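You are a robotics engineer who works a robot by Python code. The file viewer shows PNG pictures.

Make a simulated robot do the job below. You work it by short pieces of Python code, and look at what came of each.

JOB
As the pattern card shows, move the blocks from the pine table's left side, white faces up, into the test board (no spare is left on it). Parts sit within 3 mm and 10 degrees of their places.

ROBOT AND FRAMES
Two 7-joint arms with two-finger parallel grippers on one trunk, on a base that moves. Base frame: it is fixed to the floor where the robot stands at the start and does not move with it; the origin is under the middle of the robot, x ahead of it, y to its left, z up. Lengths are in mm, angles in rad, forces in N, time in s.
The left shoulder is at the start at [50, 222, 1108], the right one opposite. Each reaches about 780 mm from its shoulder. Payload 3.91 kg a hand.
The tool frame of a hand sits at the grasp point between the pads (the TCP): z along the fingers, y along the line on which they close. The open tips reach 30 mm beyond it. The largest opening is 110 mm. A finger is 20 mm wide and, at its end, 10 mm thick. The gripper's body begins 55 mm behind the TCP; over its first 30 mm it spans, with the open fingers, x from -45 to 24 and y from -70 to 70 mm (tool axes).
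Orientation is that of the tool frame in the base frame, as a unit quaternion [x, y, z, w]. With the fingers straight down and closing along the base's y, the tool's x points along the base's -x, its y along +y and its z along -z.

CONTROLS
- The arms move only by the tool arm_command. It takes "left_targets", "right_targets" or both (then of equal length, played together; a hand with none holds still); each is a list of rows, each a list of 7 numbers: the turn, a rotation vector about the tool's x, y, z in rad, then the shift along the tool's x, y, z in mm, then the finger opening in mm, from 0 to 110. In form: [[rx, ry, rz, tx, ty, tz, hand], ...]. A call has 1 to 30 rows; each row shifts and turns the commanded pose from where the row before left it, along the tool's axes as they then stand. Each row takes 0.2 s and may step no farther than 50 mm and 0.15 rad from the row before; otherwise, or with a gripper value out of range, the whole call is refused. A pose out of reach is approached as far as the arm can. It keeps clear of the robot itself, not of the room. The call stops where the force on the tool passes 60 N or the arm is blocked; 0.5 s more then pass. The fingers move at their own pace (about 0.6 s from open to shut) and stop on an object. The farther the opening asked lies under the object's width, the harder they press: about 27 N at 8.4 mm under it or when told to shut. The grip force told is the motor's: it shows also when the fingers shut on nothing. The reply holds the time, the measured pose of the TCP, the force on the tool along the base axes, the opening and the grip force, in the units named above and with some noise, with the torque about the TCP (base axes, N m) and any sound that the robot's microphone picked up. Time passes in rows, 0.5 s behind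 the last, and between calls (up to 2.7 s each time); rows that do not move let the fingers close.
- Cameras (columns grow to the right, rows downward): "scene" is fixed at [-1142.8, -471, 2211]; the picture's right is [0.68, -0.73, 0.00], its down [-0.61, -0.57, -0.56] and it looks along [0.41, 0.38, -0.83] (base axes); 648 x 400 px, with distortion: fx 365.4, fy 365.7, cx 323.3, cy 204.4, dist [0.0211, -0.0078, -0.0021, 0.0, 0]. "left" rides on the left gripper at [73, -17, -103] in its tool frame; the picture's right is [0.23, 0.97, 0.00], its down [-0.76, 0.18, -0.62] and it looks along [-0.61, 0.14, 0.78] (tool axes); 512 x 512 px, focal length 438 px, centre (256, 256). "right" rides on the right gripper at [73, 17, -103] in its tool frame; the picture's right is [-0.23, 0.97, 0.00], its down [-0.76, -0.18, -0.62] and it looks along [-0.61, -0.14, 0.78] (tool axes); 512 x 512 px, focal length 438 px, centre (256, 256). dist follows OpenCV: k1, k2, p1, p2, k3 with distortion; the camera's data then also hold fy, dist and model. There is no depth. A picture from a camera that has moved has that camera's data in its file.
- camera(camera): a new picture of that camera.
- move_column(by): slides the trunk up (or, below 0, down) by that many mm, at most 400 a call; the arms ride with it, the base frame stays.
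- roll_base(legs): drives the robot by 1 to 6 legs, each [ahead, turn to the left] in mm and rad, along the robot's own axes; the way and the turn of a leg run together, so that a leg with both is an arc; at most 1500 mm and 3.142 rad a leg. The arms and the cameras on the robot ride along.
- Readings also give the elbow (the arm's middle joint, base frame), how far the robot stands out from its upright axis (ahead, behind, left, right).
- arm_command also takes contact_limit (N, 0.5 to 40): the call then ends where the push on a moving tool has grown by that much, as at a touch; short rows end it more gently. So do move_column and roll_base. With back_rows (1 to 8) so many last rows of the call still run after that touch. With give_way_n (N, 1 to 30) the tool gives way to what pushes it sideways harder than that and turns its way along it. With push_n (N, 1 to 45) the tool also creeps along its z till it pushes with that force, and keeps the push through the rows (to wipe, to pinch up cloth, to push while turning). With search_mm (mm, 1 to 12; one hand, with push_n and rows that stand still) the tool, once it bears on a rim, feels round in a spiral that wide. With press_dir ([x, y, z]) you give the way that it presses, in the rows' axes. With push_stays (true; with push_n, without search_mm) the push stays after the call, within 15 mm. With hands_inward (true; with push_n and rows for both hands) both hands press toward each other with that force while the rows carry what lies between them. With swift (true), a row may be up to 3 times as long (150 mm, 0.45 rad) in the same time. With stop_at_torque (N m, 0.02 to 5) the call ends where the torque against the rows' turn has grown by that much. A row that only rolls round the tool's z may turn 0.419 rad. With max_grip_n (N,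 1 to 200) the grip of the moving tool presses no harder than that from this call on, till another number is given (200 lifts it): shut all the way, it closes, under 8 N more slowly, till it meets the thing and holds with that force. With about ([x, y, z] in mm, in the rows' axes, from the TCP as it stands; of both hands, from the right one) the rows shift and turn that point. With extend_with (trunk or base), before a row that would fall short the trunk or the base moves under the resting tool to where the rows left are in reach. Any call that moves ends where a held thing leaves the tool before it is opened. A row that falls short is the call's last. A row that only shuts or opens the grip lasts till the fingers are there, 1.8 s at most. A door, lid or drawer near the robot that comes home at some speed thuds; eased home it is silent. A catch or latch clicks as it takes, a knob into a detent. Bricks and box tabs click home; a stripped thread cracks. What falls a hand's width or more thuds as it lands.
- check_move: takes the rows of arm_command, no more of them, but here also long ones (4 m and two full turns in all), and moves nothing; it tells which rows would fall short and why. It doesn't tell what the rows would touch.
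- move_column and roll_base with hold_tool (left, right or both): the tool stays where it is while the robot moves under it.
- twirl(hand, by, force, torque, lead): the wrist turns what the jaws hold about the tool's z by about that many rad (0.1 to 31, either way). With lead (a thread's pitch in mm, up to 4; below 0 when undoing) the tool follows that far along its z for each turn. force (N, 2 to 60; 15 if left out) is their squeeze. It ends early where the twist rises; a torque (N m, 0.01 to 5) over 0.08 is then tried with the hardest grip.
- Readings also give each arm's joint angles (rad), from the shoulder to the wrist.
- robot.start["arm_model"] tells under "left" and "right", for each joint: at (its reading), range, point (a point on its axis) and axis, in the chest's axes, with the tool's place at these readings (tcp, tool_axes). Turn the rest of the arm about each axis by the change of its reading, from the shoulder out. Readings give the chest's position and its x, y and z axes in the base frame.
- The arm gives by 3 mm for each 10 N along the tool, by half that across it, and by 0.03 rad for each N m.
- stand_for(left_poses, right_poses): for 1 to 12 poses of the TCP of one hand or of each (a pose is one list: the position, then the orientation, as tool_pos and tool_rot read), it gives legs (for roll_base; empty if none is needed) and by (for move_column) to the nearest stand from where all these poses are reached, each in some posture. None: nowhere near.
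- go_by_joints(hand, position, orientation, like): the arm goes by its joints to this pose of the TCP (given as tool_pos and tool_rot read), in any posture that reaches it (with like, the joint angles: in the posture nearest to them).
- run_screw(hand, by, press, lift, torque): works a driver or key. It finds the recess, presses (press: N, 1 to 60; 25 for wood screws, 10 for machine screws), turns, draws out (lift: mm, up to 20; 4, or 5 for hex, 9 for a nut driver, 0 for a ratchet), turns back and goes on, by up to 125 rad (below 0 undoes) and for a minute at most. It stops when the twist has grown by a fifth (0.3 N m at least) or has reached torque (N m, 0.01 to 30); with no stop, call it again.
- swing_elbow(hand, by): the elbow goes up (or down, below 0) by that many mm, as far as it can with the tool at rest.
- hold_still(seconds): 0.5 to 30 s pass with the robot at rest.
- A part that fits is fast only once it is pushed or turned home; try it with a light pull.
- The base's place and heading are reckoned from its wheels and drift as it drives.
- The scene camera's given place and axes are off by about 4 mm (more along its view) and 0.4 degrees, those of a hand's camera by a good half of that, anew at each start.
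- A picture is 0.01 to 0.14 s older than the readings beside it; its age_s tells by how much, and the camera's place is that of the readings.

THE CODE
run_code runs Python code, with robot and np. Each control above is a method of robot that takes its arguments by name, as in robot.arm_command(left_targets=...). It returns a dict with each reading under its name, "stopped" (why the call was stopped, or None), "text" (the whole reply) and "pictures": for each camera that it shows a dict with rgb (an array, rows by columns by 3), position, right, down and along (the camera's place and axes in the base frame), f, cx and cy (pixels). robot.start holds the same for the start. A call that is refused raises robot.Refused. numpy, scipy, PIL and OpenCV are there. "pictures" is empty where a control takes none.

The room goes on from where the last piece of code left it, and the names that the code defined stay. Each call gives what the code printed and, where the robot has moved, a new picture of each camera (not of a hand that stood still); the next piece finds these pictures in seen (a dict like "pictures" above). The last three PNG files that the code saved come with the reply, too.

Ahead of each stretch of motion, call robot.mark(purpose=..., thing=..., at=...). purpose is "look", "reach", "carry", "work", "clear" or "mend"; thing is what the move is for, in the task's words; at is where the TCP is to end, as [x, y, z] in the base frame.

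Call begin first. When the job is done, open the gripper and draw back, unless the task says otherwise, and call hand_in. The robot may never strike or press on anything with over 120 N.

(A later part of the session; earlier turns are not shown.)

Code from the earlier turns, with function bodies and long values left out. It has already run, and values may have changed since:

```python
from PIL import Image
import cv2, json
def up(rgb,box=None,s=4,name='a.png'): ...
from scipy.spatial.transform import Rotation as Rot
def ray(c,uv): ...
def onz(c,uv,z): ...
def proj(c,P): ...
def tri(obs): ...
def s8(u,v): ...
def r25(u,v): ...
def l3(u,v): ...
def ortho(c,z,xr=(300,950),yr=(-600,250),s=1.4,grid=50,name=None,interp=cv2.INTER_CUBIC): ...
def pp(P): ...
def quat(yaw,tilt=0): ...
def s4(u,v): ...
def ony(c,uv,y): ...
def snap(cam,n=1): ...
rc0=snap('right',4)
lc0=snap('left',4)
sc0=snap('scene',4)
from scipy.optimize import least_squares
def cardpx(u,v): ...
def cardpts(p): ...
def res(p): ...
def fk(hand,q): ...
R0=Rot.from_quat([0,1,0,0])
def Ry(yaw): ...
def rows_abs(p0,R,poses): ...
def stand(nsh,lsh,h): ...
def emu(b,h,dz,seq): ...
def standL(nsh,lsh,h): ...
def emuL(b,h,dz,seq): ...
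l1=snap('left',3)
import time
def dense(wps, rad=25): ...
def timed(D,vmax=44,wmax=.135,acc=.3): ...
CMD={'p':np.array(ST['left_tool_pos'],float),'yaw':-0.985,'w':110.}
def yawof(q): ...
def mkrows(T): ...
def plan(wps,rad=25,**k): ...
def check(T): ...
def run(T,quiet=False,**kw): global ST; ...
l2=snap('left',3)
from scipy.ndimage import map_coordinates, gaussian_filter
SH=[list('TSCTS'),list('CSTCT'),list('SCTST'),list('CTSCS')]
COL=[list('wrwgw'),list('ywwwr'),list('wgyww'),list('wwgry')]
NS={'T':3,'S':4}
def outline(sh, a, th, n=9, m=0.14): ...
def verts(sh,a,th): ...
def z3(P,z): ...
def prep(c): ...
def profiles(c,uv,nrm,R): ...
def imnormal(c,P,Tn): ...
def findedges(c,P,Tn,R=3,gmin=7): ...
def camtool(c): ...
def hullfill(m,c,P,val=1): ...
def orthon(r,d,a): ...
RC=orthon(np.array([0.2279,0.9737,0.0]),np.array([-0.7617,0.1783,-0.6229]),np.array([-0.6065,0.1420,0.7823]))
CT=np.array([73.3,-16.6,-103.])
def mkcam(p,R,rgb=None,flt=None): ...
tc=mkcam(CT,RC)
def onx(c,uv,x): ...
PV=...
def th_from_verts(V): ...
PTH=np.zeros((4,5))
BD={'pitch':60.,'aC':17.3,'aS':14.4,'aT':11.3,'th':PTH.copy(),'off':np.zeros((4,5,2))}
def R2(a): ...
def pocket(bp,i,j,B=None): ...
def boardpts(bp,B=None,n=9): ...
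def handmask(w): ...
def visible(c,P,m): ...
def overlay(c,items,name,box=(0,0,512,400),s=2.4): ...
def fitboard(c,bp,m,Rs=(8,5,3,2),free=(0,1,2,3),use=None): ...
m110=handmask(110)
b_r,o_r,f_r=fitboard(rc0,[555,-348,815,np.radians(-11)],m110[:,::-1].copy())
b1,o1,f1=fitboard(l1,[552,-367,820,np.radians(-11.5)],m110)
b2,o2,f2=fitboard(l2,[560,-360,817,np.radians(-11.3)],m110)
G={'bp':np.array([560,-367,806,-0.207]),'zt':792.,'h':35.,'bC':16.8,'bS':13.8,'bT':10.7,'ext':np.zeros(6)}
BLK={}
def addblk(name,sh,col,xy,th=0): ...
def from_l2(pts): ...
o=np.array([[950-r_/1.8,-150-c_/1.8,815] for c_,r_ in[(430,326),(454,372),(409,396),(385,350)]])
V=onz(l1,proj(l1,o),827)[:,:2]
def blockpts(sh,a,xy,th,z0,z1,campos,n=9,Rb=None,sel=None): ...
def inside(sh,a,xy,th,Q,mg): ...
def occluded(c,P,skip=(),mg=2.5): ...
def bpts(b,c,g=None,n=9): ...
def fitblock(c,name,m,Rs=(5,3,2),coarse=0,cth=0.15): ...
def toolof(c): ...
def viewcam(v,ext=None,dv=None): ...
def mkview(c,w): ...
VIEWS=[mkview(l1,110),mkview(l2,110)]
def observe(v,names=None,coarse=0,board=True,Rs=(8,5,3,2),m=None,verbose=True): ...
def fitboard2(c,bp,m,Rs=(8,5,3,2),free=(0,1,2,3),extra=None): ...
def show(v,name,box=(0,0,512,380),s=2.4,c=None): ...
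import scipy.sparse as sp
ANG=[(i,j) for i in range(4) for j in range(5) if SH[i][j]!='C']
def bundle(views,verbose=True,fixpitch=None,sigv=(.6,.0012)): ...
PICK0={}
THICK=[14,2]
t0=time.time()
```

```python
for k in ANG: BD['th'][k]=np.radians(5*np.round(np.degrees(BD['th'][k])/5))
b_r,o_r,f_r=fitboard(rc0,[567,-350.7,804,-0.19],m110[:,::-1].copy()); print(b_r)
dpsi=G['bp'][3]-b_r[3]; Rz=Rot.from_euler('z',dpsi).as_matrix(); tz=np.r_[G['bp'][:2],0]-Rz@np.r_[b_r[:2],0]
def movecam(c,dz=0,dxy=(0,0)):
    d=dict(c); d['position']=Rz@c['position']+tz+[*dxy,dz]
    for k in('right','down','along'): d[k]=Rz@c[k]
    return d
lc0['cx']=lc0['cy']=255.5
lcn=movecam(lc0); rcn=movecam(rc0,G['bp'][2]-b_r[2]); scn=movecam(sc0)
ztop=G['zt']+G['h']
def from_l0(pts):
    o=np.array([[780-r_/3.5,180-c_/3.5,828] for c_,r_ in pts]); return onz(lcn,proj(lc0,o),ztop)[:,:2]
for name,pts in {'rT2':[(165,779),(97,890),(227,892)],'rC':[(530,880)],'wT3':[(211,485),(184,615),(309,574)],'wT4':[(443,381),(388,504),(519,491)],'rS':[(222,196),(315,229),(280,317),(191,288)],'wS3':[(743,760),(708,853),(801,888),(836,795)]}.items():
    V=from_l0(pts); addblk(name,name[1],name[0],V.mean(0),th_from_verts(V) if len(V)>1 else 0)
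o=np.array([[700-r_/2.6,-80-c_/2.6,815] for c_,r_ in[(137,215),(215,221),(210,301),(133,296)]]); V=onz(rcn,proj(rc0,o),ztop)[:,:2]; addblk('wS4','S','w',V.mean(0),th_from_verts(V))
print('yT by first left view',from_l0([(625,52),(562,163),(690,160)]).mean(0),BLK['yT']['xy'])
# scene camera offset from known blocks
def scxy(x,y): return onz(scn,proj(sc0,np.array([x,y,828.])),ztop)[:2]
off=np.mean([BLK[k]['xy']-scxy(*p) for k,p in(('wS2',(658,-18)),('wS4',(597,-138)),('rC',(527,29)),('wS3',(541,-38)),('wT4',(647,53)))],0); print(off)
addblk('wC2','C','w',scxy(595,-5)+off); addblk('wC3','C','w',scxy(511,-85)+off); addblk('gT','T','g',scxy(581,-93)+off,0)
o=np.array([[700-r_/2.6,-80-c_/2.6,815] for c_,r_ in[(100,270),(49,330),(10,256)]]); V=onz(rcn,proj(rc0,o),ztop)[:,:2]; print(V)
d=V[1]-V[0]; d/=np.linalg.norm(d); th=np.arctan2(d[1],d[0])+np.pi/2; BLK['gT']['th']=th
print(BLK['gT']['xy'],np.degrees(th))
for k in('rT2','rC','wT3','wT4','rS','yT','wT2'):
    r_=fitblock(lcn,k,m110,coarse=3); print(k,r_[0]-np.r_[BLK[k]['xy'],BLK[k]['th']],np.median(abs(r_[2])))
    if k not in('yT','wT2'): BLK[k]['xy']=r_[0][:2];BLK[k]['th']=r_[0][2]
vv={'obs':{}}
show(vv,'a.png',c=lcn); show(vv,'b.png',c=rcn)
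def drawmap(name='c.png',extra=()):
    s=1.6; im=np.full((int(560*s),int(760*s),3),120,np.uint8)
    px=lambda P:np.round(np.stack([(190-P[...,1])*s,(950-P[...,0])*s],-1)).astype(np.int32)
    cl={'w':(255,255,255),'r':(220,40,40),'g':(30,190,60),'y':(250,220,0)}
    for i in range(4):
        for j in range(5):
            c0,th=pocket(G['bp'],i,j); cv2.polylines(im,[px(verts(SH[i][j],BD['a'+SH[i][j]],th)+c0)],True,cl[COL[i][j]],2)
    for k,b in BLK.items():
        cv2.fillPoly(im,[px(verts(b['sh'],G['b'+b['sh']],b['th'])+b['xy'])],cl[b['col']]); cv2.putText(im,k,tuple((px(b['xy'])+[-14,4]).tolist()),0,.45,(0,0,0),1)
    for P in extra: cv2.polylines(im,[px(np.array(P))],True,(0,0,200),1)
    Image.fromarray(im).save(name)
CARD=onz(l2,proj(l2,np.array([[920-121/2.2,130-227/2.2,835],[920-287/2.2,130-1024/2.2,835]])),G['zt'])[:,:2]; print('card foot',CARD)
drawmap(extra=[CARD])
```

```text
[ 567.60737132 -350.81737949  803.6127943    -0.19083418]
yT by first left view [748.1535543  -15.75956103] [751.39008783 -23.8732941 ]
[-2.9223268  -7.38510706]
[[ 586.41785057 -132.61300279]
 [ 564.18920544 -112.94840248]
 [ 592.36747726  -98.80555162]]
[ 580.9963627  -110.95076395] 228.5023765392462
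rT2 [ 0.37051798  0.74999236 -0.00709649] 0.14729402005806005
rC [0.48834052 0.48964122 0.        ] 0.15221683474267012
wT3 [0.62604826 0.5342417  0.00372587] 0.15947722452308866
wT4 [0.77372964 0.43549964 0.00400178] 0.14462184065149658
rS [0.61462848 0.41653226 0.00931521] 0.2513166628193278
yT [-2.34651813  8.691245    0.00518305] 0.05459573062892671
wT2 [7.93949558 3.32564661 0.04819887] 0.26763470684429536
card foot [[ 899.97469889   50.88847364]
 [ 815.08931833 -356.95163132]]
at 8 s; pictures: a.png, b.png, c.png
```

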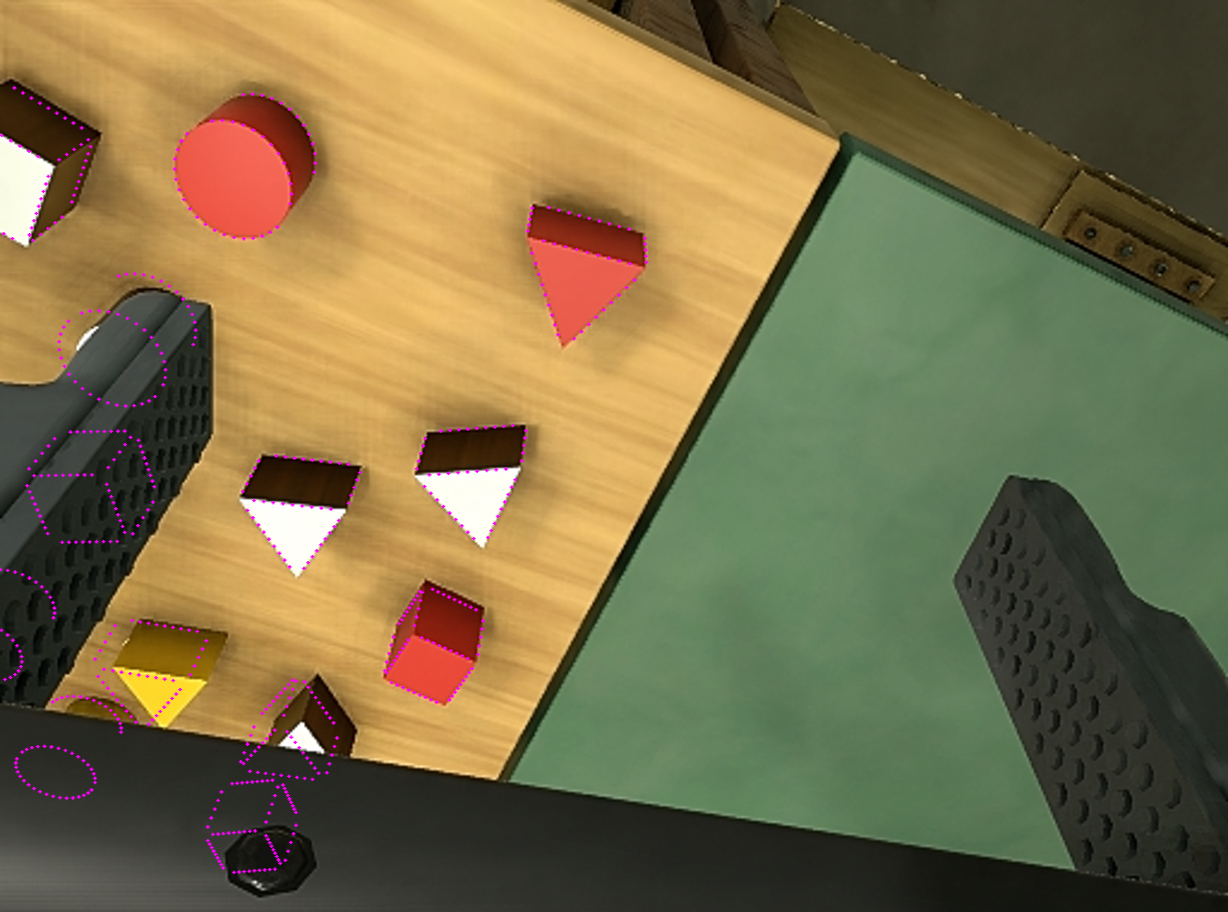

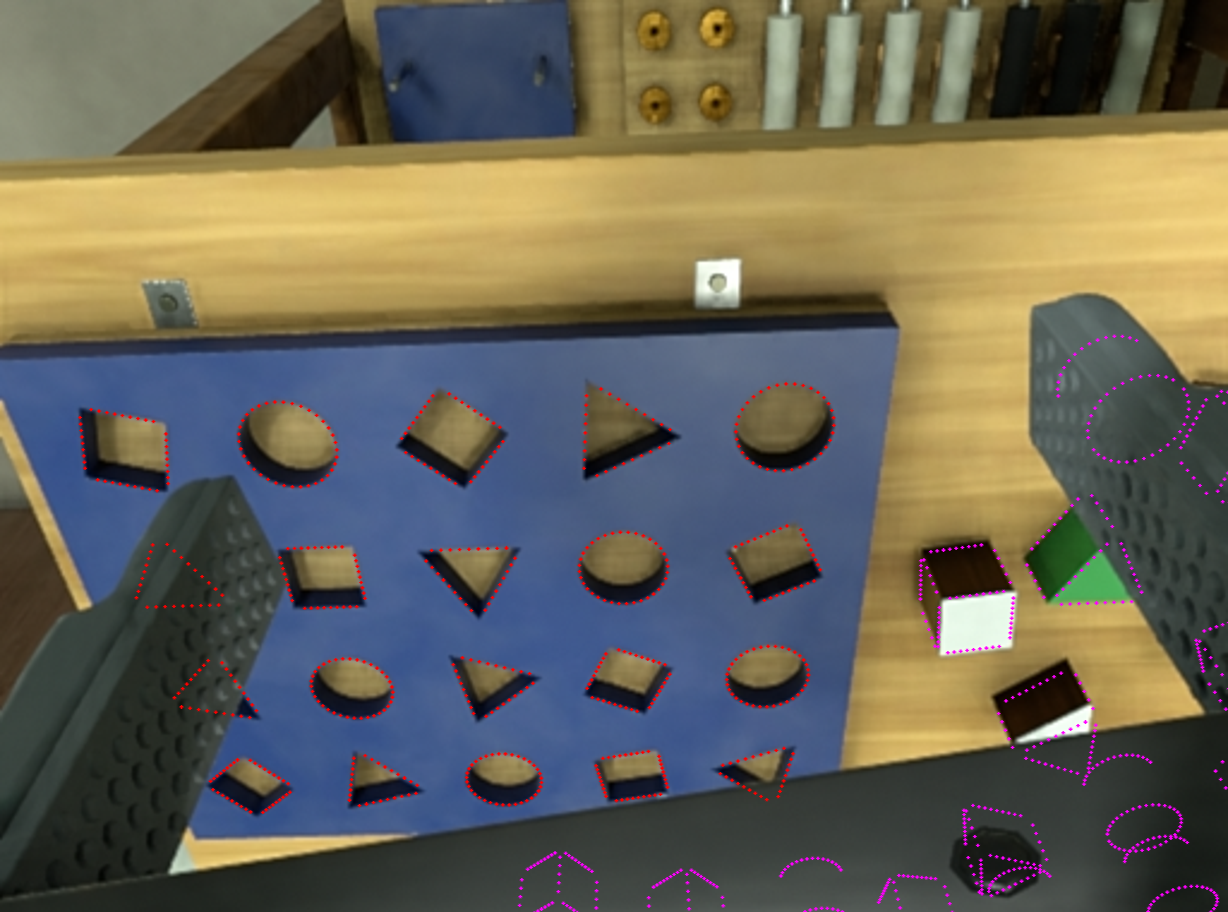

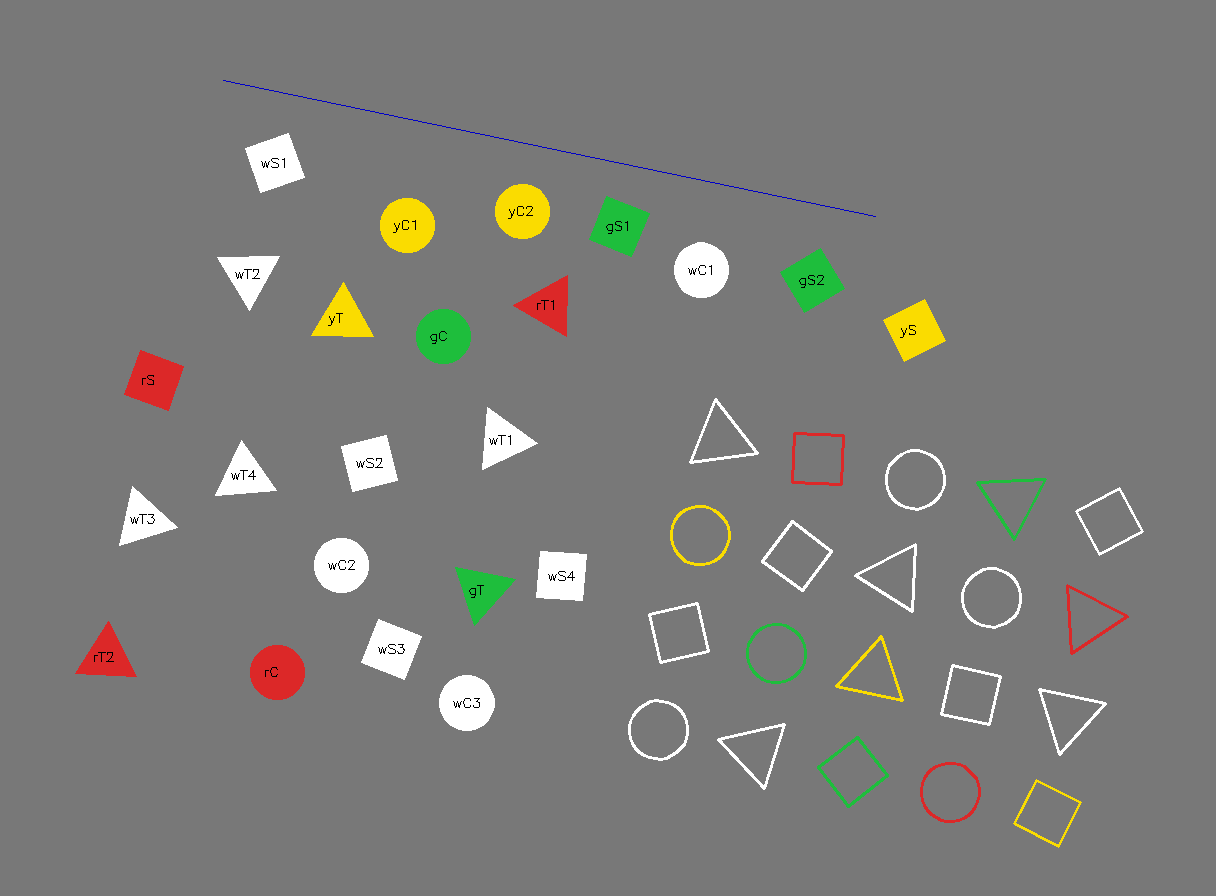

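```python
lcn=movecam(lc0,0,(2.3,-8.7))
for k in('rT2','rC','wT3','wT4','rS','wS3'): BLK[k]['xy']=BLK[k]['xy']+[2.3,-8.7]
for k in('wC2','wC3'): BLK[k]['xy']=BLK[k]['xy']+[1,-3.5]
def fitsize(c,name,m,Rs=(4,3,2)):
    b=BLK[name]; x=np.r_[b['xy'],b['th'],G['b'+b['sh']],G['h']]
    def pts(x): return blockpts(b['sh'],x[3],x[:2],x[2],G['zt'],G['zt']+x[4],c['position'])
    for R in Rs:
        P,Tn,ok,kd=pts(x); ok=ok&visible(c,P,m)&~occluded(c,P,(name,)); idx=np.where(ok)[0]
        if len(idx)<25: return None
        e,nr,k,g=findedges(c,P[idx],Tn[idx],R); idx,e,nr=idx[k],e[k],nr[k]
        s=least_squares(lambda y:((proj(c,pts(y)[0][idx])-e)*nr).sum(1),x,loss='cauchy',f_scale=max(.5,R/3),x_scale=[1,1,.05,1,1]); x=s.x
    return x,np.median(abs(s.fun))
for nm,c,m,ks in(('l2',viewcam(VIEWS[1]),m110,list(VIEWS[1]['obs'])[1:]),('l1',viewcam(VIEWS[0]),m110,['yS']),('l0',lcn,m110,['rT2','rC','wT3','wT4','rS','yT']),('r0',rcn,m110[:,::-1],['wS4'])):
    for k in ks:
        r_=fitsize(c,k,m)
        if r_: print(nm,k,'apothem %.2f h %.1f res %.2f'%(r_[0][3],r_[0][4],r_[1]))
```

```text
l2 rT1 apothem 42.47 h 31.9 res 0.08
l2 wT1 apothem 11.14 h 31.5 res 0.14
l2 gS1 apothem 15.25 h 36.4 res 0.08
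l2 gS2 apothem 14.13 h 36.5 res 0.05
l2 wS1 apothem 14.51 h 36.3 res 0.09
l2 yC1 apothem 16.98 h 31.8 res 0.06
l2 yC2 apothem 17.00 h 32.0 res 0.07
l2 gC apothem 16.92 h 31.7 res 0.04
l2 wC1 apothem 17.17 h 31.2 res 0.05
l2 wT2 apothem 11.08 h 31.5 res 0.11
l2 wS2 apothem 14.20 h 36.8 res 0.08
l1 yS apothem 14.13 h 37.3 res 0.07
l0 rT2 apothem 10.99 h 31.8 res 0.07
l0 rC apothem 16.89 h 31.6 res 0.06
l0 wT3 apothem 11.16 h 31.4 res 0.17
l0 wT4 apothem 11.16 h 31.5 res 0.15
l0 rS apothem 14.12 h 36.4 res 0.08
l0 yT apothem 11.17 h 31.8 res 0.05
r0 wS4 apothem 14.40 h 35.9 res 0.24
at 8 s; pictures: none, as the robot has not moved
```

```python
G.update(hS=36.4,hC=31.8,hT=31.8,bS=14.1,bT=11.05,bC=16.95); G['h']=36.4
def bpts(b,c,g=None,n=9):
    g=g or G; return blockpts(b['sh'],g['b'+b['sh']],b['xy'],b['th'],g['zt'],g['zt']+g['h'+b['sh']],c['position'],n)
def occluded(c,P,skip=(),mg=2.5):
    occ=np.zeros(len(P),bool); o=c['position']
    for nme,b in BLK.items():
        if nme in skip or b['state']=='held': continue
        zs=np.linspace(G['zt'],G['zt']+G['h'+b['sh']],8)
        t=np.clip((zs[None]-P[:,2:3])/(o[2]-P[:,2:3]),0,1); Q=P[:,None]+t[...,None]*(o-P)[:,None]
        occ|=inside(b['sh'],G['b'+b['sh']],b['xy'],b['th'],Q,mg).any(1)
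    return occ
GK=['zt','hC','hS','hT','bC','bS','bT']
from scipy.optimize._numdiff import approx_derivative, group_columns
def bundle(views,verbose=True,sigv=(.6,.0012)):
    names=sorted({k for v in views for k in v['obs'] if k!='board'})
    x0=np.r_[G['bp'],[G[k] for k in GK],G['ext'],BD['pitch'],BD['aC'],BD['aS'],BD['aT']]; ng=len(x0)
    x0=np.r_[x0,np.concatenate([v['d'] for v in views]),np.concatenate([np.r_[PICK0.get(k,BLK[k])['xy'],PICK0.get(k,BLK[k])['th']] for k in names]) if names else []]
    nb=ng+6*len(views)
    def unpack(x):
        g={'bp':x[:4],'ext':x[11:17],**dict(zip(GK,x[4:11]))}
        return g,{'pitch':x[17],'aC':x[18],'aS':x[19],'aT':x[20],'th':BD['th'],'off':BD['off']}
    SCL=np.ones(len(x0)); SCL[3]=.01; SCL[14:17]=.003; SCL[nb+2::3]=.03
    for iv in range(len(views)): SCL[ng+6*iv+3:ng+6*iv+6]=.003
    def f(x,spars=False):
        g,B=unpack(x); out=[];dep=[]; PB=boardpts(g['bp'],B)[0]
        for iv,v in enumerate(views):
            c=viewcam(v,g['ext'],x[ng+6*iv:ng+6*iv+6]); dv=list(range(ng+6*iv,ng+6*iv+6))
            for k,(idx,e,nr) in v['obs'].items():
                if k=='board': P=PB; dd=list(range(4))+list(range(11,ng))
                else:
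                    o=nb+3*names.index(k); P=bpts({'sh':BLK[k]['sh'],'xy':x[o:o+2],'th':x[o+2]},c,g)[0]; dd=list(range(4,17))+[o,o+1,o+2]
                out.append(((proj(c,P[idx])-e)*nr).sum(1)/.6); dep.append(dd+dv)
        n_im=sum(map(len,out))
        for iv,v in enumerate(views):
            out.append(x[ng+6*iv:ng+6*iv+6]/np.repeat(sigv,3)); dep.append(list(range(ng+6*iv,ng+6*iv+6)))
        out.append(g['ext']/np.repeat([2.5,.004],3)); dep.append(list(range(11,17)))
        out.append(np.array([(x[2]-x[4]-THICK[0])/THICK[1]])); dep.append([2,4])
        out.append((x-x0)/SCL/30); dep.append(None); r_=np.concatenate(out)
        if not spars: return r_
        M=np.zeros((len(r_),len(x)),bool); o=0
        for a,d in zip(out,dep):
            if d is None: M[o+np.arange(len(x)),np.arange(len(x))]=1
            else: M[o:o+len(a),d]=1
            o+=len(a)
        return sp.csr_matrix(M),n_im
    M,n_im=f(x0,True); grp=group_columns(M); x=x0.copy()
    for it in range(7):
        r_=f(x)
        if it<3: J=approx_derivative(lambda y:f(x+y*SCL),np.zeros(len(x)),method='2-point',abs_step=1e-4,sparsity=(M,grp)).toarray()
        w=np.ones(len(r_))
        if it>0: w[:n_im]=1/(1+(r_[:n_im]/1.2)**2)
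        A=J.T@(J*w[:,None]); d=-np.linalg.solve(A,J.T@(w*r_)); x=x+d*SCL
    sd=np.sqrt(np.diag(np.linalg.inv(A)))*SCL; r_=f(x); g,B=unpack(x); G.update(g); BD.update(B)
    for iv,v in enumerate(views): v['d']=x[ng+6*iv:ng+6*iv+6]
    for i,k in enumerate(names):
        b=PICK0.get(k,BLK[k]); b['xy']=x[nb+3*i:nb+3*i+2]; b['th']=x[nb+3*i+2]
    if verbose:
        print('med res px %.2f'%(np.median(np.abs(r_[:n_im]))*.6),'; '.join('%s %.3f(%.3f)'%t for t in zip(['bx','by','bz','bpsi']+GK+'ex ey ez erx ery erz pitch aC aS aT'.split(),x,sd)))
        for v in views[-6:]: print(' view d',v['d'][:3].round(2),(v['d'][3:]*1000).round(1),'tcp-cmd',(v['p']+v['d'][:3]-v['cmd']['p']).round(2))
for v in VIEWS: observe(v,verbose=False,Rs=(3,2))
bundle(VIEWS)
WID={'C':34.,'S':28.2,'T':33.1}; ZT=27.; GRZ={'C':18.5,'T':18.5,'S':20.}
SHO=np.array([301.5,-52.2])
def wrap(a,p=2*np.pi): return (a+p/2)%p-p/2
def graspxy(b,yaw):
    if b['sh']!='T': return b['xy'].copy()
    ty=np.array([-np.sin(yaw),np.cos(yaw)]); ns=[np.array([np.cos(t),np.sin(t)]) for t in b['th']+np.arange(3)*2*np.pi/3]
    n=max(ns,key=lambda n:abs(n@ty)); return b['xy']-n*G['bT']/2
def clearance(xy,yaw,w,skip):
    F=np.array([(x,s_*(w/2+y)) for s_ in(-1,1) for x in np.linspace(-10,10,7) for y in(0,4,8,11.5)])@R2(yaw).T+xy; best=(99,None)
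    for k,b in BLK.items():
        if k in skip or b['state']=='held' or np.linalg.norm(b['xy']-xy)>110: continue
        V=(verts(b['sh'],G['b'+b['sh']],b['th'])+b['xy']).astype(np.float32)
        d=min(-cv2.pointPolygonTest(V,(float(p[0]),float(p[1])),True) for p in F)
        if d<best[0]: best=(d,k)
    return best
cn=np.array([CARD[0,1]-CARD[1,1],CARD[1,0]-CARD[0,0]]); cn/=np.linalg.norm(cn)
def cardgap(xy,yaw,zt_tip=809,pitch=0):
    R=Rot.from_euler('z',yaw)*Rot.from_euler('y',-pitch)*R0
    B=R.apply([(x,y,-85) for x in(-45,24) for y in np.linspace(-70,70,9)])+[*xy,zt_tip]
    lat=(B[:,:2]-CARD[1])@np.array([-cn[1],cn[0]]); g=(CARD[0]-B[:,:2])@cn+(B[:,2]-G['zt'])*np.tan(.235)
    return np.where(lat>-15,g,99).min()
def azmin(xy):
    d=np.array(xy)-SHO; L=np.linalg.norm(d); a=np.arccos(min(1,np.hypot(L,150)/587)); return np.arctan2(d[1],d[0])-np.arctan2(293*np.sin(a),L/2)+.17
def options(name,cell):
    b=BLK[name]; sh=b['sh']; pc,pth=pocket(G['bp'],*cell); out=[]
    per={'C':np.pi/18,'S':np.pi/2,'T':np.pi/3}[sh]; base=0 if sh=='C' else b['th']+np.pi/2
    for yaw in wrap(base,per)+per*np.arange(-18,19):
        if not(max(azmin(b['xy']),-1.15)<yaw<1.45): continue
        xy=graspxy(b,yaw); cl=clearance(xy,yaw,WID[sh]+14,(name,))
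        if sh=='C': ys=[yaw]
        else:
            pp_=2*np.pi/NS[sh]; y0=yaw+wrap(pth-b['th'],pp_); ys=[y for y in(y0-pp_,y0,y0+pp_) if max(azmin(pc),-1.5)<y<1.3 and abs(y-yaw)<1.6]
        out.append('pick %4.0f clear %4.1f %s card %3.0f place %s'%(np.degrees(yaw),cl[0],cl[1],cardgap(xy,yaw),np.degrees(ys).round()))
    print(name,b['xy'].round(),'->',cell,pc.round(),'min yaw %.0f / %.0f'%(np.degrees(azmin(b['xy'])),np.degrees(azmin(pc)))); print('  '+'\n  '.join(out))
options('gC',(2,1))
```

```text
med res px 0.09 bx 559.446(2.450); by -362.299(2.252); bz 804.478(3.367); bpsi -0.211(0.003); zt 790.353(3.831); hC 31.704(0.357); hS 36.751(0.348); hT 31.646(0.370); bC 17.018(0.144); bS 14.188(0.117); bT 11.122(0.098); ex -0.065(2.269); ey 1.040(1.767); ez -0.006(2.475); erx -0.001(0.002); ery 0.004(0.002); erz 0.001(0.003); pitch 62.151(0.345); aC 18.141(0.118); aS 15.370(0.098); aT 12.211(0.084)
 view d [ 0.07 -0.06 -0.04] [-0.1 -0.3 -0.9] tcp-cmd [-194.22 -289.79   44.65]
 view d [-0.07  0.06  0.04] [0.  0.6 0.7] tcp-cmd [ 1.18  0.58 -0.22]
gC [741. -87.] -> (2, 1) [ 542. -295.] min yaw -34 / -88
  pick  -30 clear 11.7 yT card  88 place [-30.]
  pick  -20 clear  7.8 yT card  98 place [-20.]
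  pick  -10 clear  8.0 yT card 106 place [-10.]
  pick    0 clear  8.6 yT card  95 place [0.]
  pick   10 clear  8.0 yT card  85 place [10.]
  pick   20 clear  7.8 yT card  78 place [20.]
  pick   30 clear 12.3 yT card  73 place [30.]
  pick   40 clear 11.1 rT1 card  70 place [40.]
  pick   50 clear 13.4 rT1 card  70 place [50.]
  pick   60 clear 18.5 rT1 card  72 place [60.]
  pick   70 clear 24.4 yC1 card  77 place [70.]
  pick   80 clear 20.9 yC1 card  82 place [80.]
at 8 s; pictures: none, as the robot has not moved
```

```python
b=BLK['gC']; yaw=np.radians(-12)
T=plan([([*b['xy'],960],yaw,48),([*b['xy'],877],yaw,48)],rad=60)
print(len(T),check(T))
robot.mark(purpose='reach',thing='green round block',at=[float(b['xy'][0]),float(b['xy'][1]),836.])
r=run(T)
c=snap('left',2); v=mkview(c,48); VIEWS.append(v)
out=observe(v,coarse=5); show(v,'a.png')
```

```text
9 every row is in reach
t 10.5 rows 9 stopped None pos [740.9, -87.9, 876.9] err [ 0.3 -1.2 -0.1] dyaw -0.0050 tilt [-0.0016  0.0042] w 48.5 0.1 F [-0.1, 0.3, 0.4] q [1.332, 1.583, -1.763, 1.482, -1.527, 1.145, -2.482] elb [554.3, 101.3, 1185.7] chest [88.9, -133.3, 1193.6]
yT [751.17 -23.94   1.03] d [-0.78 -0.38  0.  ] 31 0.13
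rT1 [ 759.01 -149.11    0.5 ] d [-0.79  3.7  -0.  ] 26 0.1
gS1 [ 803.9  -190.94   -0.37] d [-2.47  5.24  0.01] 19 0.16
wS1 [842.57  15.35   0.34] d [-3.03 -1.2   0.  ] 20 0.11
yC1 [807.46 -62.31   0.  ] d [-2.6   1.65  0.  ] 29 0.34
yC2 [ 815.84 -134.11    0.  ] d [-3.    2.27  0.  ] 16 0.19
gC [740.17 -85.17   0.  ] d [-0.38  1.57  0.  ] 34 0.31
wT2 [777.49  34.74   0.01] d [-1.7  -0.42 -0.01] 21 0.08
at 11 s; pictures: scene, left, a.png
```

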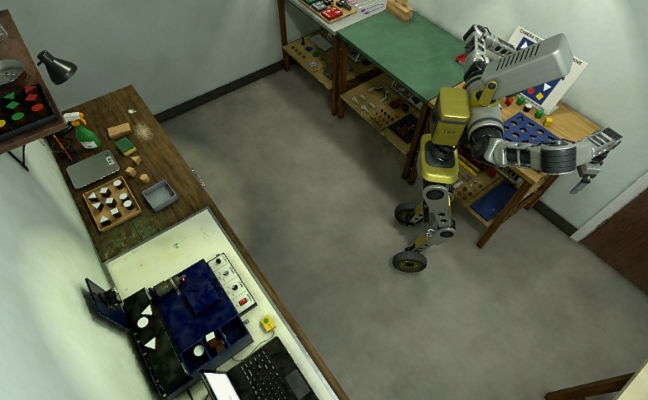

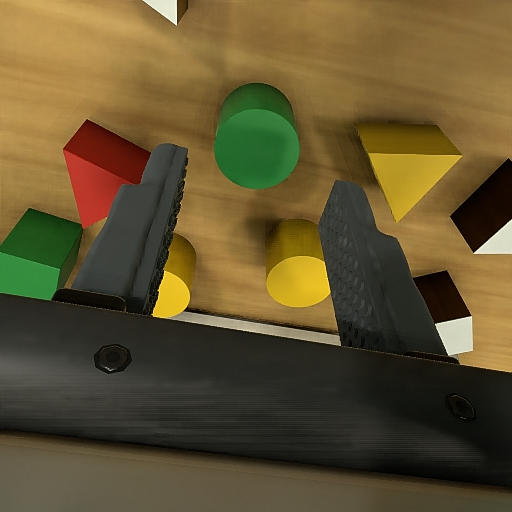

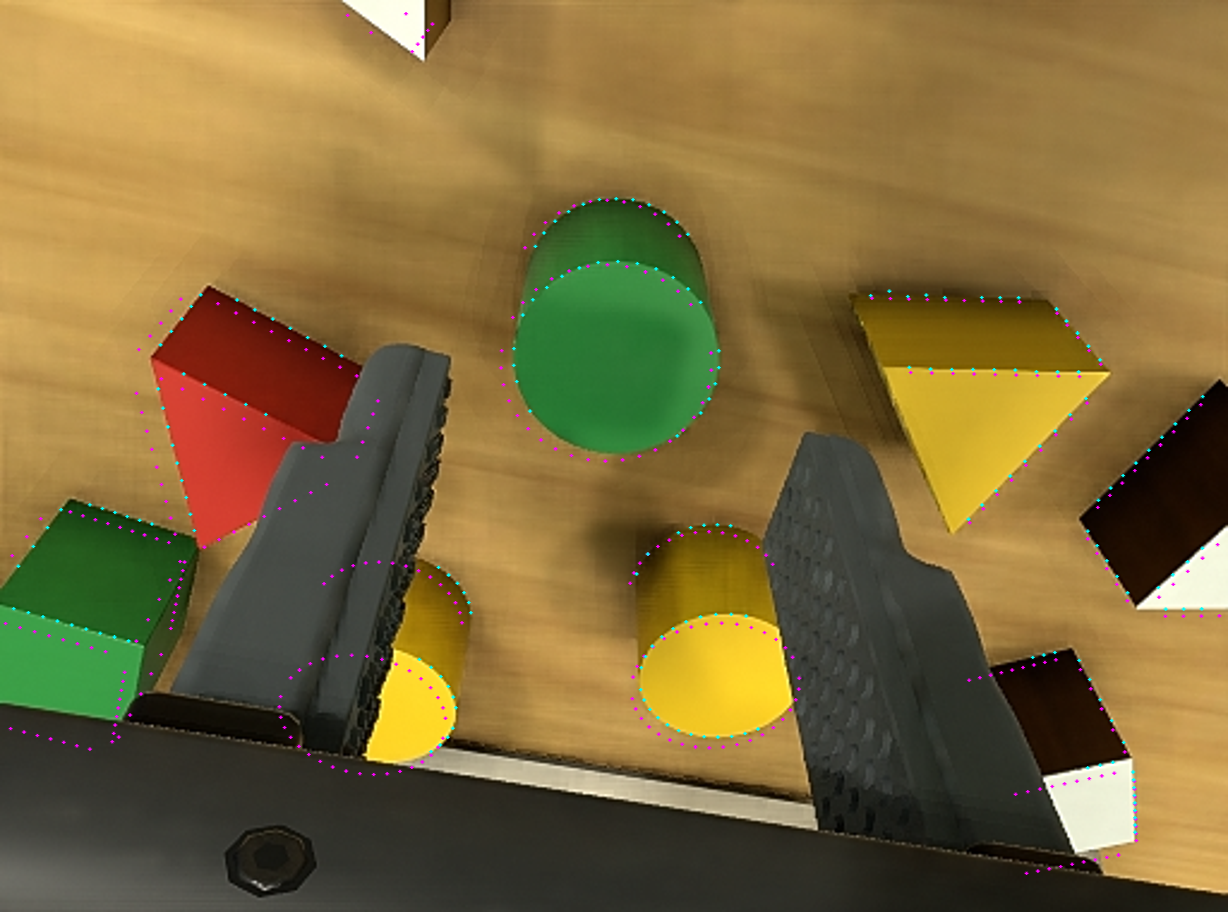

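```python
bundle(VIEWS)
for v in VIEWS: observe(v,verbose=False,Rs=(4,2))
bundle(VIEWS)
show(VIEWS[-1],'a.png')
up(VIEWS[-1]['rgb'],(130,130,210,230),10,'b.png'); up(VIEWS[-1]['rgb'],(305,165,385,265),10,'c.png')
```

```text
med res px 0.08 bx 561.718(2.071); by -364.556(1.949); bz 800.533(2.966); bpsi -0.210(0.003); zt 783.588(2.709); hC 32.344(0.197); hS 37.272(0.194); hT 32.369(0.183); bC 17.273(0.070); bS 14.407(0.065); bT 11.271(0.055); ex -2.589(1.884); ey 1.128(1.730); ez -0.096(2.474); erx 0.000(0.001); ery 0.004(0.002); erz 0.001(0.003); pitch 62.701(0.252); aC 18.294(0.097); aS 15.511(0.079); aT 12.321(0.069)
 view d [-0.09 -0.35 -0.08] [-0.2 -0.2 -1. ] tcp-cmd [-194.37 -290.08   44.61]
 view d [-0.02  0.57 -0.4 ] [1.1 0.9 0.7] tcp-cmd [ 1.23  1.09 -0.67]
 view d [ 0.08 -0.22  0.49] [-0.9 -0.3  0.3] tcp-cmd [ 0.8  -0.89  0.56]
med res px 0.08 bx 561.986(2.070); by -364.647(1.948); bz 800.229(2.965); bpsi -0.210(0.003); zt 783.331(2.709); hC 32.384(0.195); hS 37.308(0.189); hT 32.415(0.180); bC 17.258(0.068); bS 14.414(0.065); bT 11.276(0.054); ex -2.925(1.883); ey 1.264(1.729); ez -0.028(2.474); erx 0.000(0.001); ery 0.004(0.002); erz 0.001(0.003); pitch 62.731(0.252); aC 18.301(0.097); aS 15.518(0.079); aT 12.327(0.069)
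 view d [-0.08 -0.34 -0.05] [-0.2 -0.2 -1. ] tcp-cmd [-194.37 -290.07   44.64]
 view d [ 0.    0.57 -0.39] [1.1 0.8 0.7] tcp-cmd [ 1.25  1.09 -0.66]
 view d [ 0.08 -0.23  0.44] [-1.  -0.2  0.3] tcp-cmd [ 0.8  -0.91  0.52]
at 11 s; pictures: a.png, b.png, c.png
```

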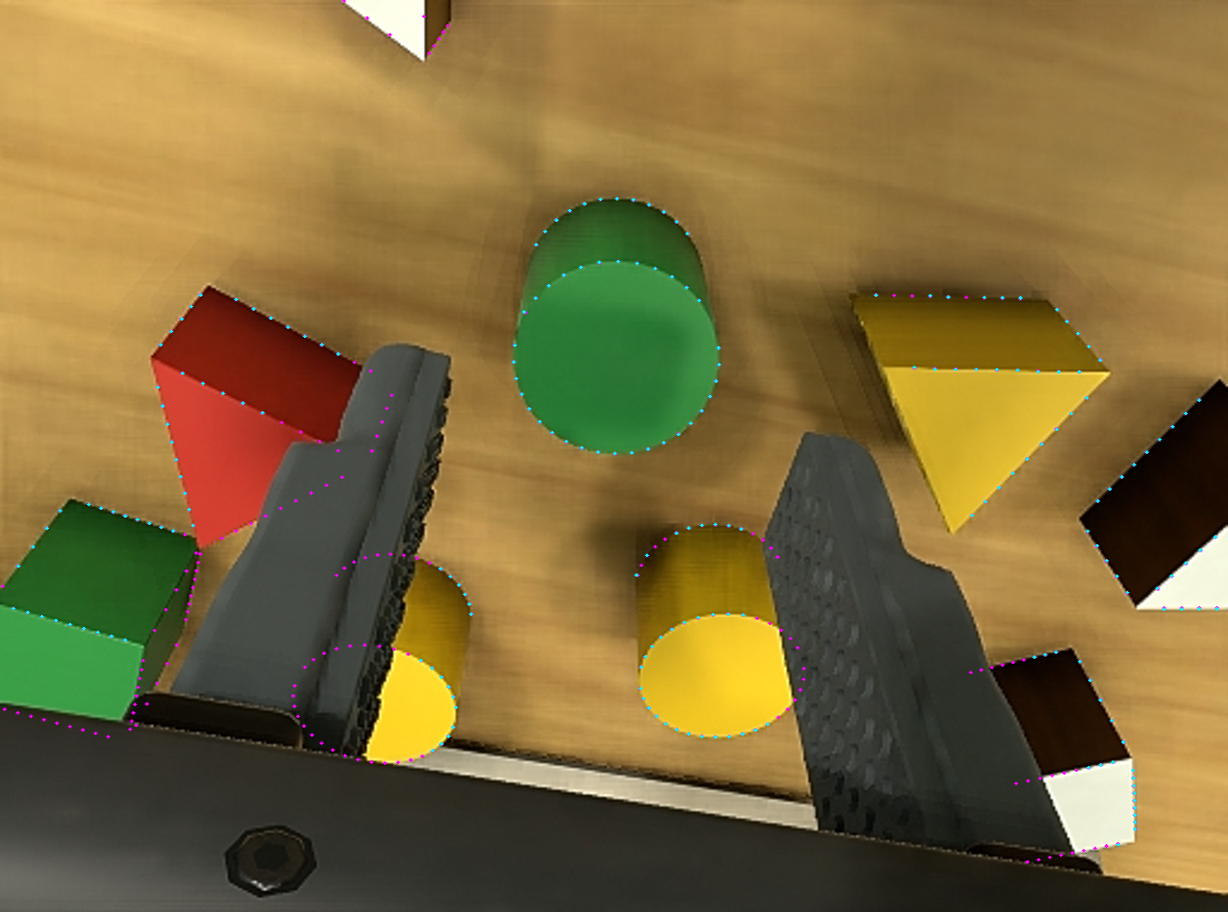

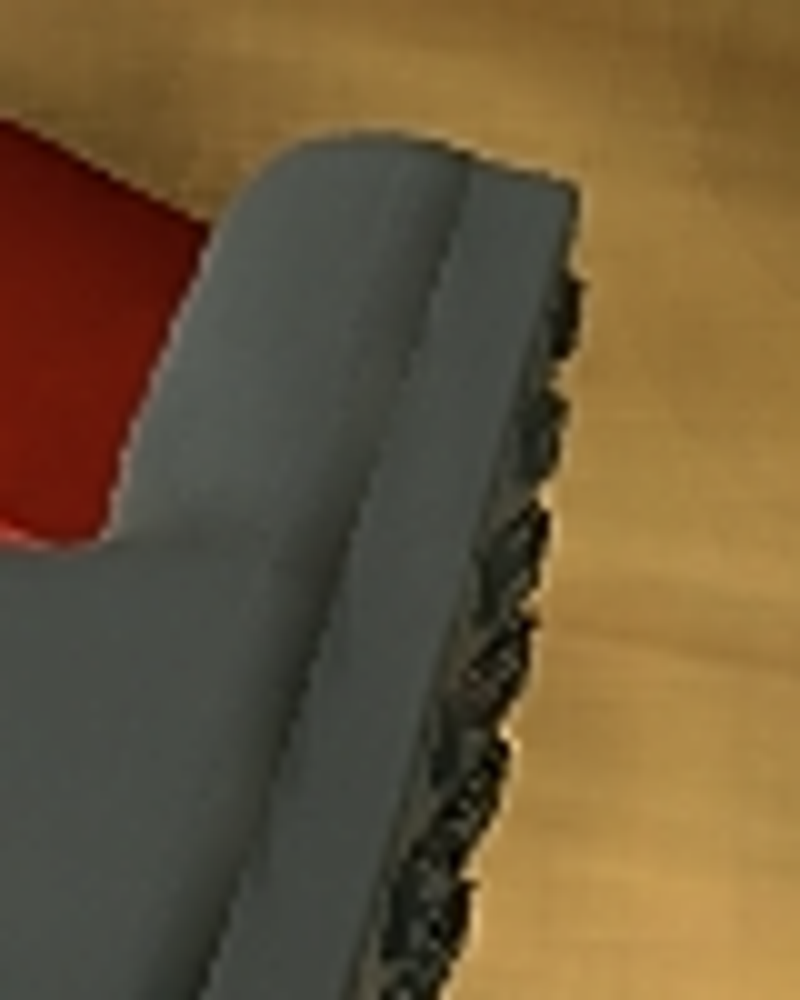

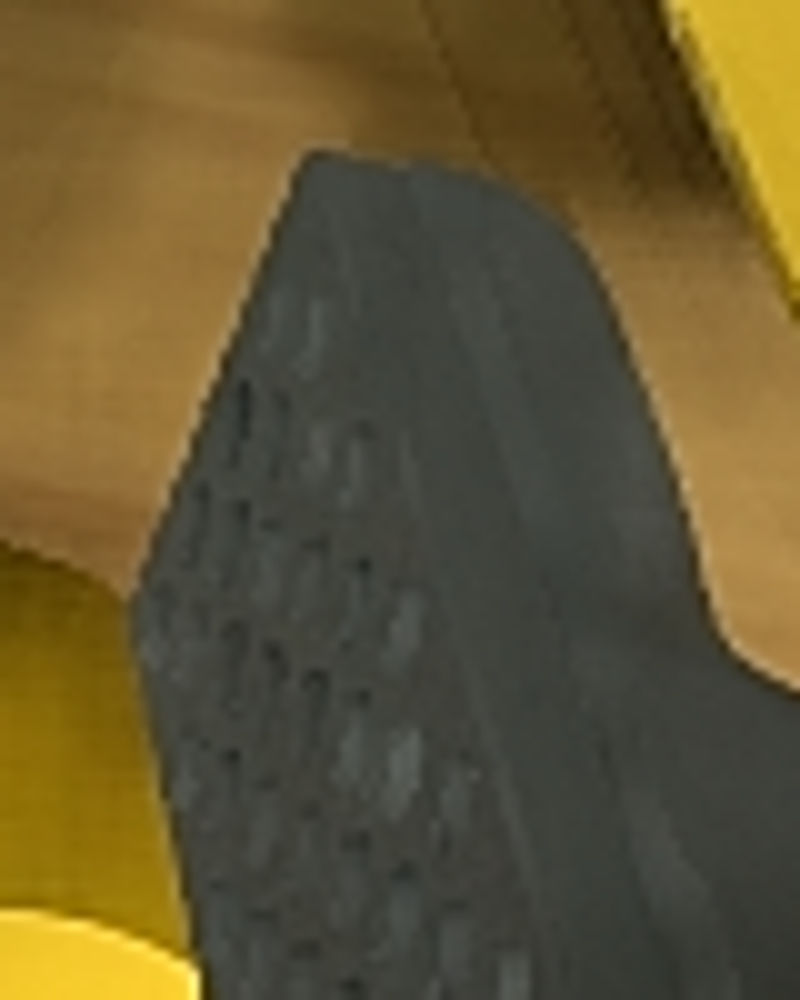

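```python
def toolcam(): return mkcam(CT+G['ext'][:3],Rot.from_rotvec(G['ext'][3:]).as_matrix()@RC)
tc2=toolcam()
for z in(26,27,28,29,30,31):
    A=onz(tc2,np.array([(87.5,126.5),(420.5,197.5),(187.5,148),(335.5,179.5),(88.1,180.1),(397.5,242.5),(317.7,225.5)]),z)
    print(z,'sep',(A[1,1]-A[0,1]).round(1),(A[3,1]-A[2,1]).round(1),'diff',(A[1,1]-A[0,1]-A[3,1]+A[2,1]).round(1),'mid y',((A[1,1]+A[0,1])/2).round(2),((A[3,1]+A[2,1])/2).round(2),'x',A[:,0].round(1))
def floorfit(v):
    c=viewcam(v); m=handmask(v['w']); P,Tn,ID=boardpts(G['bp']); N=np.c_[Tn[:,1],-Tn[:,0]]
    d=14.
    for R in(3,2):
        Q=P-[0,0,d]; dv=c['position']-Q; fac=-(dv[:,:2]*N).sum(1)/np.linalg.norm(dv,axis=1)
        U=Q+dv*(d/dv[:,2:3]); ins=np.array([inside(SH[i//5][i%5],BD['a'+SH[i//5][i%5]],*pocket(G['bp'],i//5,i%5),u,-1.5) for i,u in zip(ID,U)])
        ok=(fac>.2)&ins&visible(c,Q,m)&~occluded(c,P); 
        if ok.sum()<8: return None
        e,nr,k,g=findedges(c,Q[ok],Tn[ok],R)
        s=least_squares(lambda x:(((proj(c,P[ok]-[0,0,x[0]])-e)*nr).sum(1))[k],[d],loss='cauchy',f_scale=.5); d=s.x[0]
    return d,k.sum()
print([floorfit(v) for v in VIEWS[:2]])
up(rc0['rgb'],(250,95,400,160),8,'a.png')
print(BLK['gC'],VIEWS[-1]['p'],viewcam(VIEWS[-1])['tp'],CMD)
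```

```text
26 sep 110.2 49.1 diff 61.1 mid y 1.78 1.83 x [  8.3   8.4   8.3   8.3 -10.4 -11.1 -10.5]
27 sep 111.0 49.5 diff 61.5 mid y 1.91 1.97 x [  7.9   7.9   7.8   7.8 -11.1 -11.7 -11.2]
28 sep 111.9 49.9 diff 62.0 mid y 2.04 2.1 x [  7.4   7.4   7.3   7.4 -11.7 -12.3 -11.8]
29 sep 112.7 50.2 diff 62.5 mid y 2.17 2.23 x [  6.9   6.9   6.8   6.9 -12.3 -13.  -12.4]
30 sep 113.6 50.6 diff 63.0 mid y 2.31 2.37 x [  6.4   6.5   6.4   6.4 -12.9 -13.6 -13. ]
31 sep 114.4 51.0 diff 63.4 mid y 2.44 2.5 x [  5.9   6.    5.9   5.9 -13.6 -14.2 -13.7]
[(np.float64(14.638801492863335), np.int64(99)), (np.float64(14.472951113521887), np.int64(29))]
{'sh': 'C', 'col': 'g', 'xy': array([745.56797103, -85.83168565]), 'th': np.float64(0.0), 'state': 'table'} [741.27650574 -87.41386406 877.07486293] [741.35388673 -87.64689557 877.51589584] {'p': array([740.55154142, -86.73907564, 877.        ]), 'yaw': -0.20943951023931956, 'w': 48.0}
at 11 s; pictures: a.png
```

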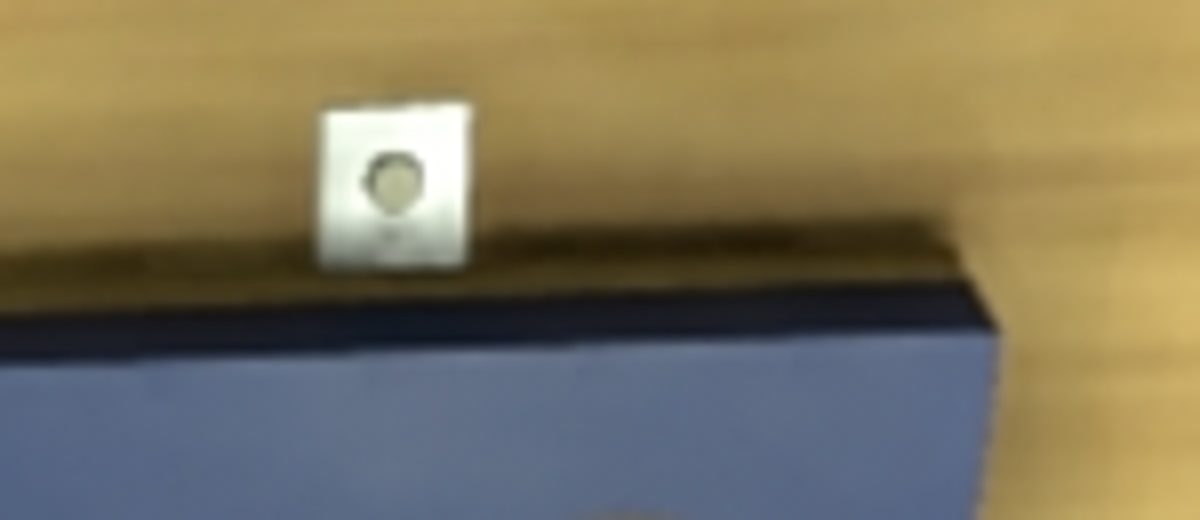

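```python
QTIP=(np.array([-1.4,1.85,26.4])-tc2['position'])@np.stack([tc2[k] for k in('right','down','along')],1)
THICK=[20,5]; DEPTH=14.5; ZT=30.
import inspect
def tipres(ext):
    return (CT+ext[:3]+Rot.from_rotvec(ext[3:]).as_matrix()@RC@QTIP-[0,0,30])/[.6,.3,.4]
def bundle(views,verbose=True,sigv=(.6,.0012),nshow=4):
    names=sorted({k for v in views for k in v['obs'] if k!='board'})
    x0=np.r_[G['bp'],[G[k] for k in GK],G['ext'],BD['pitch'],BD['aC'],BD['aS'],BD['aT']]; ng=len(x0)
    x0=np.r_[x0,np.concatenate([v['d'] for v in views]),np.concatenate([np.r_[PICK0.get(k,BLK[k])['xy'],PICK0.get(k,BLK[k])['th']] for k in names]) if names else []]
    nb=ng+6*len(views)
    def unpack(x):
        g={'bp':x[:4],'ext':x[11:17],**dict(zip(GK,x[4:11]))}
        return g,{'pitch':x[17],'aC':x[18],'aS':x[19],'aT':x[20],'th':BD['th'],'off':BD['off']}
    SCL=np.ones(len(x0)); SCL[3]=.01; SCL[14:17]=.003; SCL[nb+2::3]=.03
    for iv in range(len(views)): SCL[ng+6*iv+3:ng+6*iv+6]=.003
    def f(x,spars=False):
        g,B=unpack(x); out=[];dep=[]; PB=boardpts(g['bp'],B)[0]
        for iv,v in enumerate(views):
            c=viewcam(v,g['ext'],x[ng+6*iv:ng+6*iv+6]); dv=list(range(ng+6*iv,ng+6*iv+6))
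            for k,(idx,e,nr) in v['obs'].items():
                if k=='board': P=PB; dd=list(range(4))+list(range(11,ng))
                else:
                    o=nb+3*names.index(k); P=bpts({'sh':BLK[k]['sh'],'xy':x[o:o+2],'th':x[o+2]},c,g)[0]; dd=list(range(4,17))+[o,o+1,o+2]
                out.append(((proj(c,P[idx])-e)*nr).sum(1)/.6); dep.append(dd+dv)
        n_im=sum(map(len,out))
        for iv,v in enumerate(views):
            out.append(x[ng+6*iv:ng+6*iv+6]/np.repeat(sigv,3)); dep.append(list(range(ng+6*iv,ng+6*iv+6)))
        out.append(np.r_[g['ext']/np.repeat([2.5,.004],3),tipres(g['ext'])]); dep.append(list(range(11,17)))
        out.append(np.array([(x[2]-x[4]-THICK[0])/THICK[1]])); dep.append([2,4])
        out.append((x-x0)/SCL/30); dep.append(None); r_=np.concatenate(out)
        if not spars: return r_
        M=np.zeros((len(r_),len(x)),bool); o=0
        for a,d in zip(out,dep):
            if d is None: M[o+np.arange(len(x)),np.arange(len(x))]=1
            else: M[o:o+len(a),d]=1
            o+=len(a)
        return sp.csr_matrix(M),n_im
    M,n_im=f(x0,True); grp=group_columns(M); x=x0.copy()
    for it in range(7):
        r_=f(x)
        if it<2: J=approx_derivative(lambda y:f(x+y*SCL),np.zeros(len(x)),method='2-point',abs_step=1e-4,sparsity=(M,grp)).toarray()
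        w=np.ones(len(r_))
        if it>0: w[:n_im]=1/(1+(r_[:n_im]/1.2)**2)
        A=J.T@(J*w[:,None]); d=-np.linalg.solve(A,J.T@(w*r_)); x=x+d*SCL
    sd=np.sqrt(np.diag(np.linalg.inv(A)))*SCL; r_=f(x); g,B=unpack(x); G.update(g); BD.update(B)
    for iv,v in enumerate(views): v['d']=x[ng+6*iv:ng+6*iv+6]
    for i,k in enumerate(names):
        b=PICK0.get(k,BLK[k]); b['xy']=x[nb+3*i:nb+3*i+2]; b['th']=x[nb+3*i+2]
    if verbose:
        print('med res px %.2f'%(np.median(np.abs(r_[:n_im]))*.6),'; '.join('%s %.3f(%.3f)'%t for t in zip(['bx','by','bz','bpsi']+GK+'ex ey ez erx ery erz pitch aC aS aT'.split(),x,sd)))
        for v in views[-nshow:]: print(' view d',v['d'][:3].round(2),(v['d'][3:]*1000).round(1),'tcp-cmd',(v['p']+v['d'][:3]-v['cmd']['p']).round(2))
bundle(VIEWS); print(BLK['gC'])
```

```text
med res px 0.08 bx 559.286(0.774); by -364.526(0.761); bz 799.703(1.430); bpsi -0.212(0.002); zt 778.550(1.208); hC 32.536(0.200); hS 37.468(0.194); hT 32.563(0.185); bC 17.323(0.069); bS 14.467(0.066); bT 11.321(0.056); ex -1.437(0.606); ey -0.401(0.361); ez 3.454(0.410); erx 0.000(0.001); ery 0.005(0.002); erz 0.003(0.002); pitch 62.331(0.188); aC 18.189(0.083); aS 15.415(0.067); aT 12.246(0.061)
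 view d [ 0.19 -0.13  0.08] [-0.  -0.7 -1. ] tcp-cmd [-194.1  -289.87   44.77]
 view d [-0.24  0.31 -0.06] [0.9 0.9 0.6] tcp-cmd [ 1.01  0.83 -0.32]
 view d [ 0.06 -0.17 -0.02] [-1.  -0.1  0.2] tcp-cmd [ 0.78 -0.84  0.05]
{'sh': 'C', 'col': 'g', 'xy': array([743.97047895, -87.19443417]), 'th': np.float64(0.0), 'state': 'table'}
at 11 s; pictures: none, as the robot has not moved
```

```python
WID={'C':34.5,'S':28.8,'T':33.8}
def still(w,n=1): return np.array([[*CMD['p'],CMD['yaw'],w]]*n)
def cmdoff(v): return viewcam(v)['tp']-v['cmd']['p']
def grasp(name,yaw,off):
    b=BLK[name]; xy=graspxy(b,yaw)-off[:2]; z=G['zt']+GRZ[b['sh']]+ZT-off[2]
    zmid=max(z+8,min(CMD['p'][2]-6,z+G['h'+b['sh']]-GRZ[b['sh']]+8))
    T=plan([([*xy,zmid],yaw,CMD['w']),([*xy,z],yaw,CMD['w'])],rad=8,vmax=22,acc=.45)
    T=np.vstack([T,[*xy,z,yaw,WID[b['sh']]-8]])
    robot.mark(purpose='reach',thing=NAME(name),at=[float(xy[0]),float(xy[1]),float(z)])
    r=run(T,quiet=True) if False else run(T)
    return r
def NAME(n): return {'w':'white','r':'red','g':'green','y':'yellow'}[n[0]]+' '+{'C':'round','S':'square','T':'triangular'}[n[1]]+' block'
r=grasp('gC',CMD['yaw'],cmdoff(VIEWS[-1])); print(r['text'])
cg=snap('left',2); vg=mkview(cg,34.5)
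out=observe(vg,coarse=0); show(vg,'a.png')
```

```text
t 12.4 rows 6 stopped None pos [742.3, -87.2, 826.6] err [-0.9 -0.8 -0.4] dyaw 0.0031 tilt [-0.0018  0.0022] w 33.2 21.8 F [0.6, -0.5, 0.1] q [1.227, 1.496, -1.822, 1.381, -1.475, 0.986, -2.503] elb [568.2, 81.3, 1173.0] chest [88.9, -133.3, 1193.6]
t: 12.4
left_tool_pos: [742.3, -87.2, 826.6]
left_tool_rot: [0.103, 0.995, 0.001, -0.001]
left_wrist_force: [0.6, -0.5, 0.1]
left_ft_torque: [-0.02, 0.05, -0.03]
left_width: 33.2
left_finger_force: 21.8
left_joint angles: [1.227, 1.496, -1.822, 1.381, -1.475, 0.986, -2.503]
left_elbow: [568.2, 81.3, 1173.0]
right_tool_pos: [91.3, -582.1, 1135.1]
right_tool_rot: [0.472, 0.882, 0.0, 0.0]
right_wrist_force: [0.8, -0.2, -0.6]
right_ft_torque: [0.01, 0.01, -0.04]
right_width: 110.1
right_finger_force: 0.1
right_joint angles: [-0.4, 2.391, 0.552, 1.993, -0.878, 1.288, -2.428]
right_elbow: [-174.0, -490.2, 1392.2]
left joints allow a turn about the tool's z of: [0.349, -5.411]
trunk travel left (down, up): [-435.0, 47.0]
robot x, y, heading: [86.7, -133.9, -0.984]
stands out: [423.0, 293.0, 628.0, 492.0]
chest position: [88.9, -133.3, 1193.6]
chest axes: [[0.5528, -0.8333, 0.0], [0.8333, 0.5528, 0.0], [0.0, 0.0, 1.0]]
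yT [755.63 -22.51   1.03] d [-0.12  0.22 -0.  ] 29 0.11
rT1 [ 763.16 -155.      0.5 ] d [-0.39 -0.46 -0.  ] 36 0.14
wT1 [ 677.35 -124.83   -0.61] d [-0.42 -0.24 -0.  ] 13 0.14
gC [743.96 -86.32   0.  ] d [-0.01  0.87  0.  ] 31 0.21
at 12 s; pictures: scene, left, a.png
```

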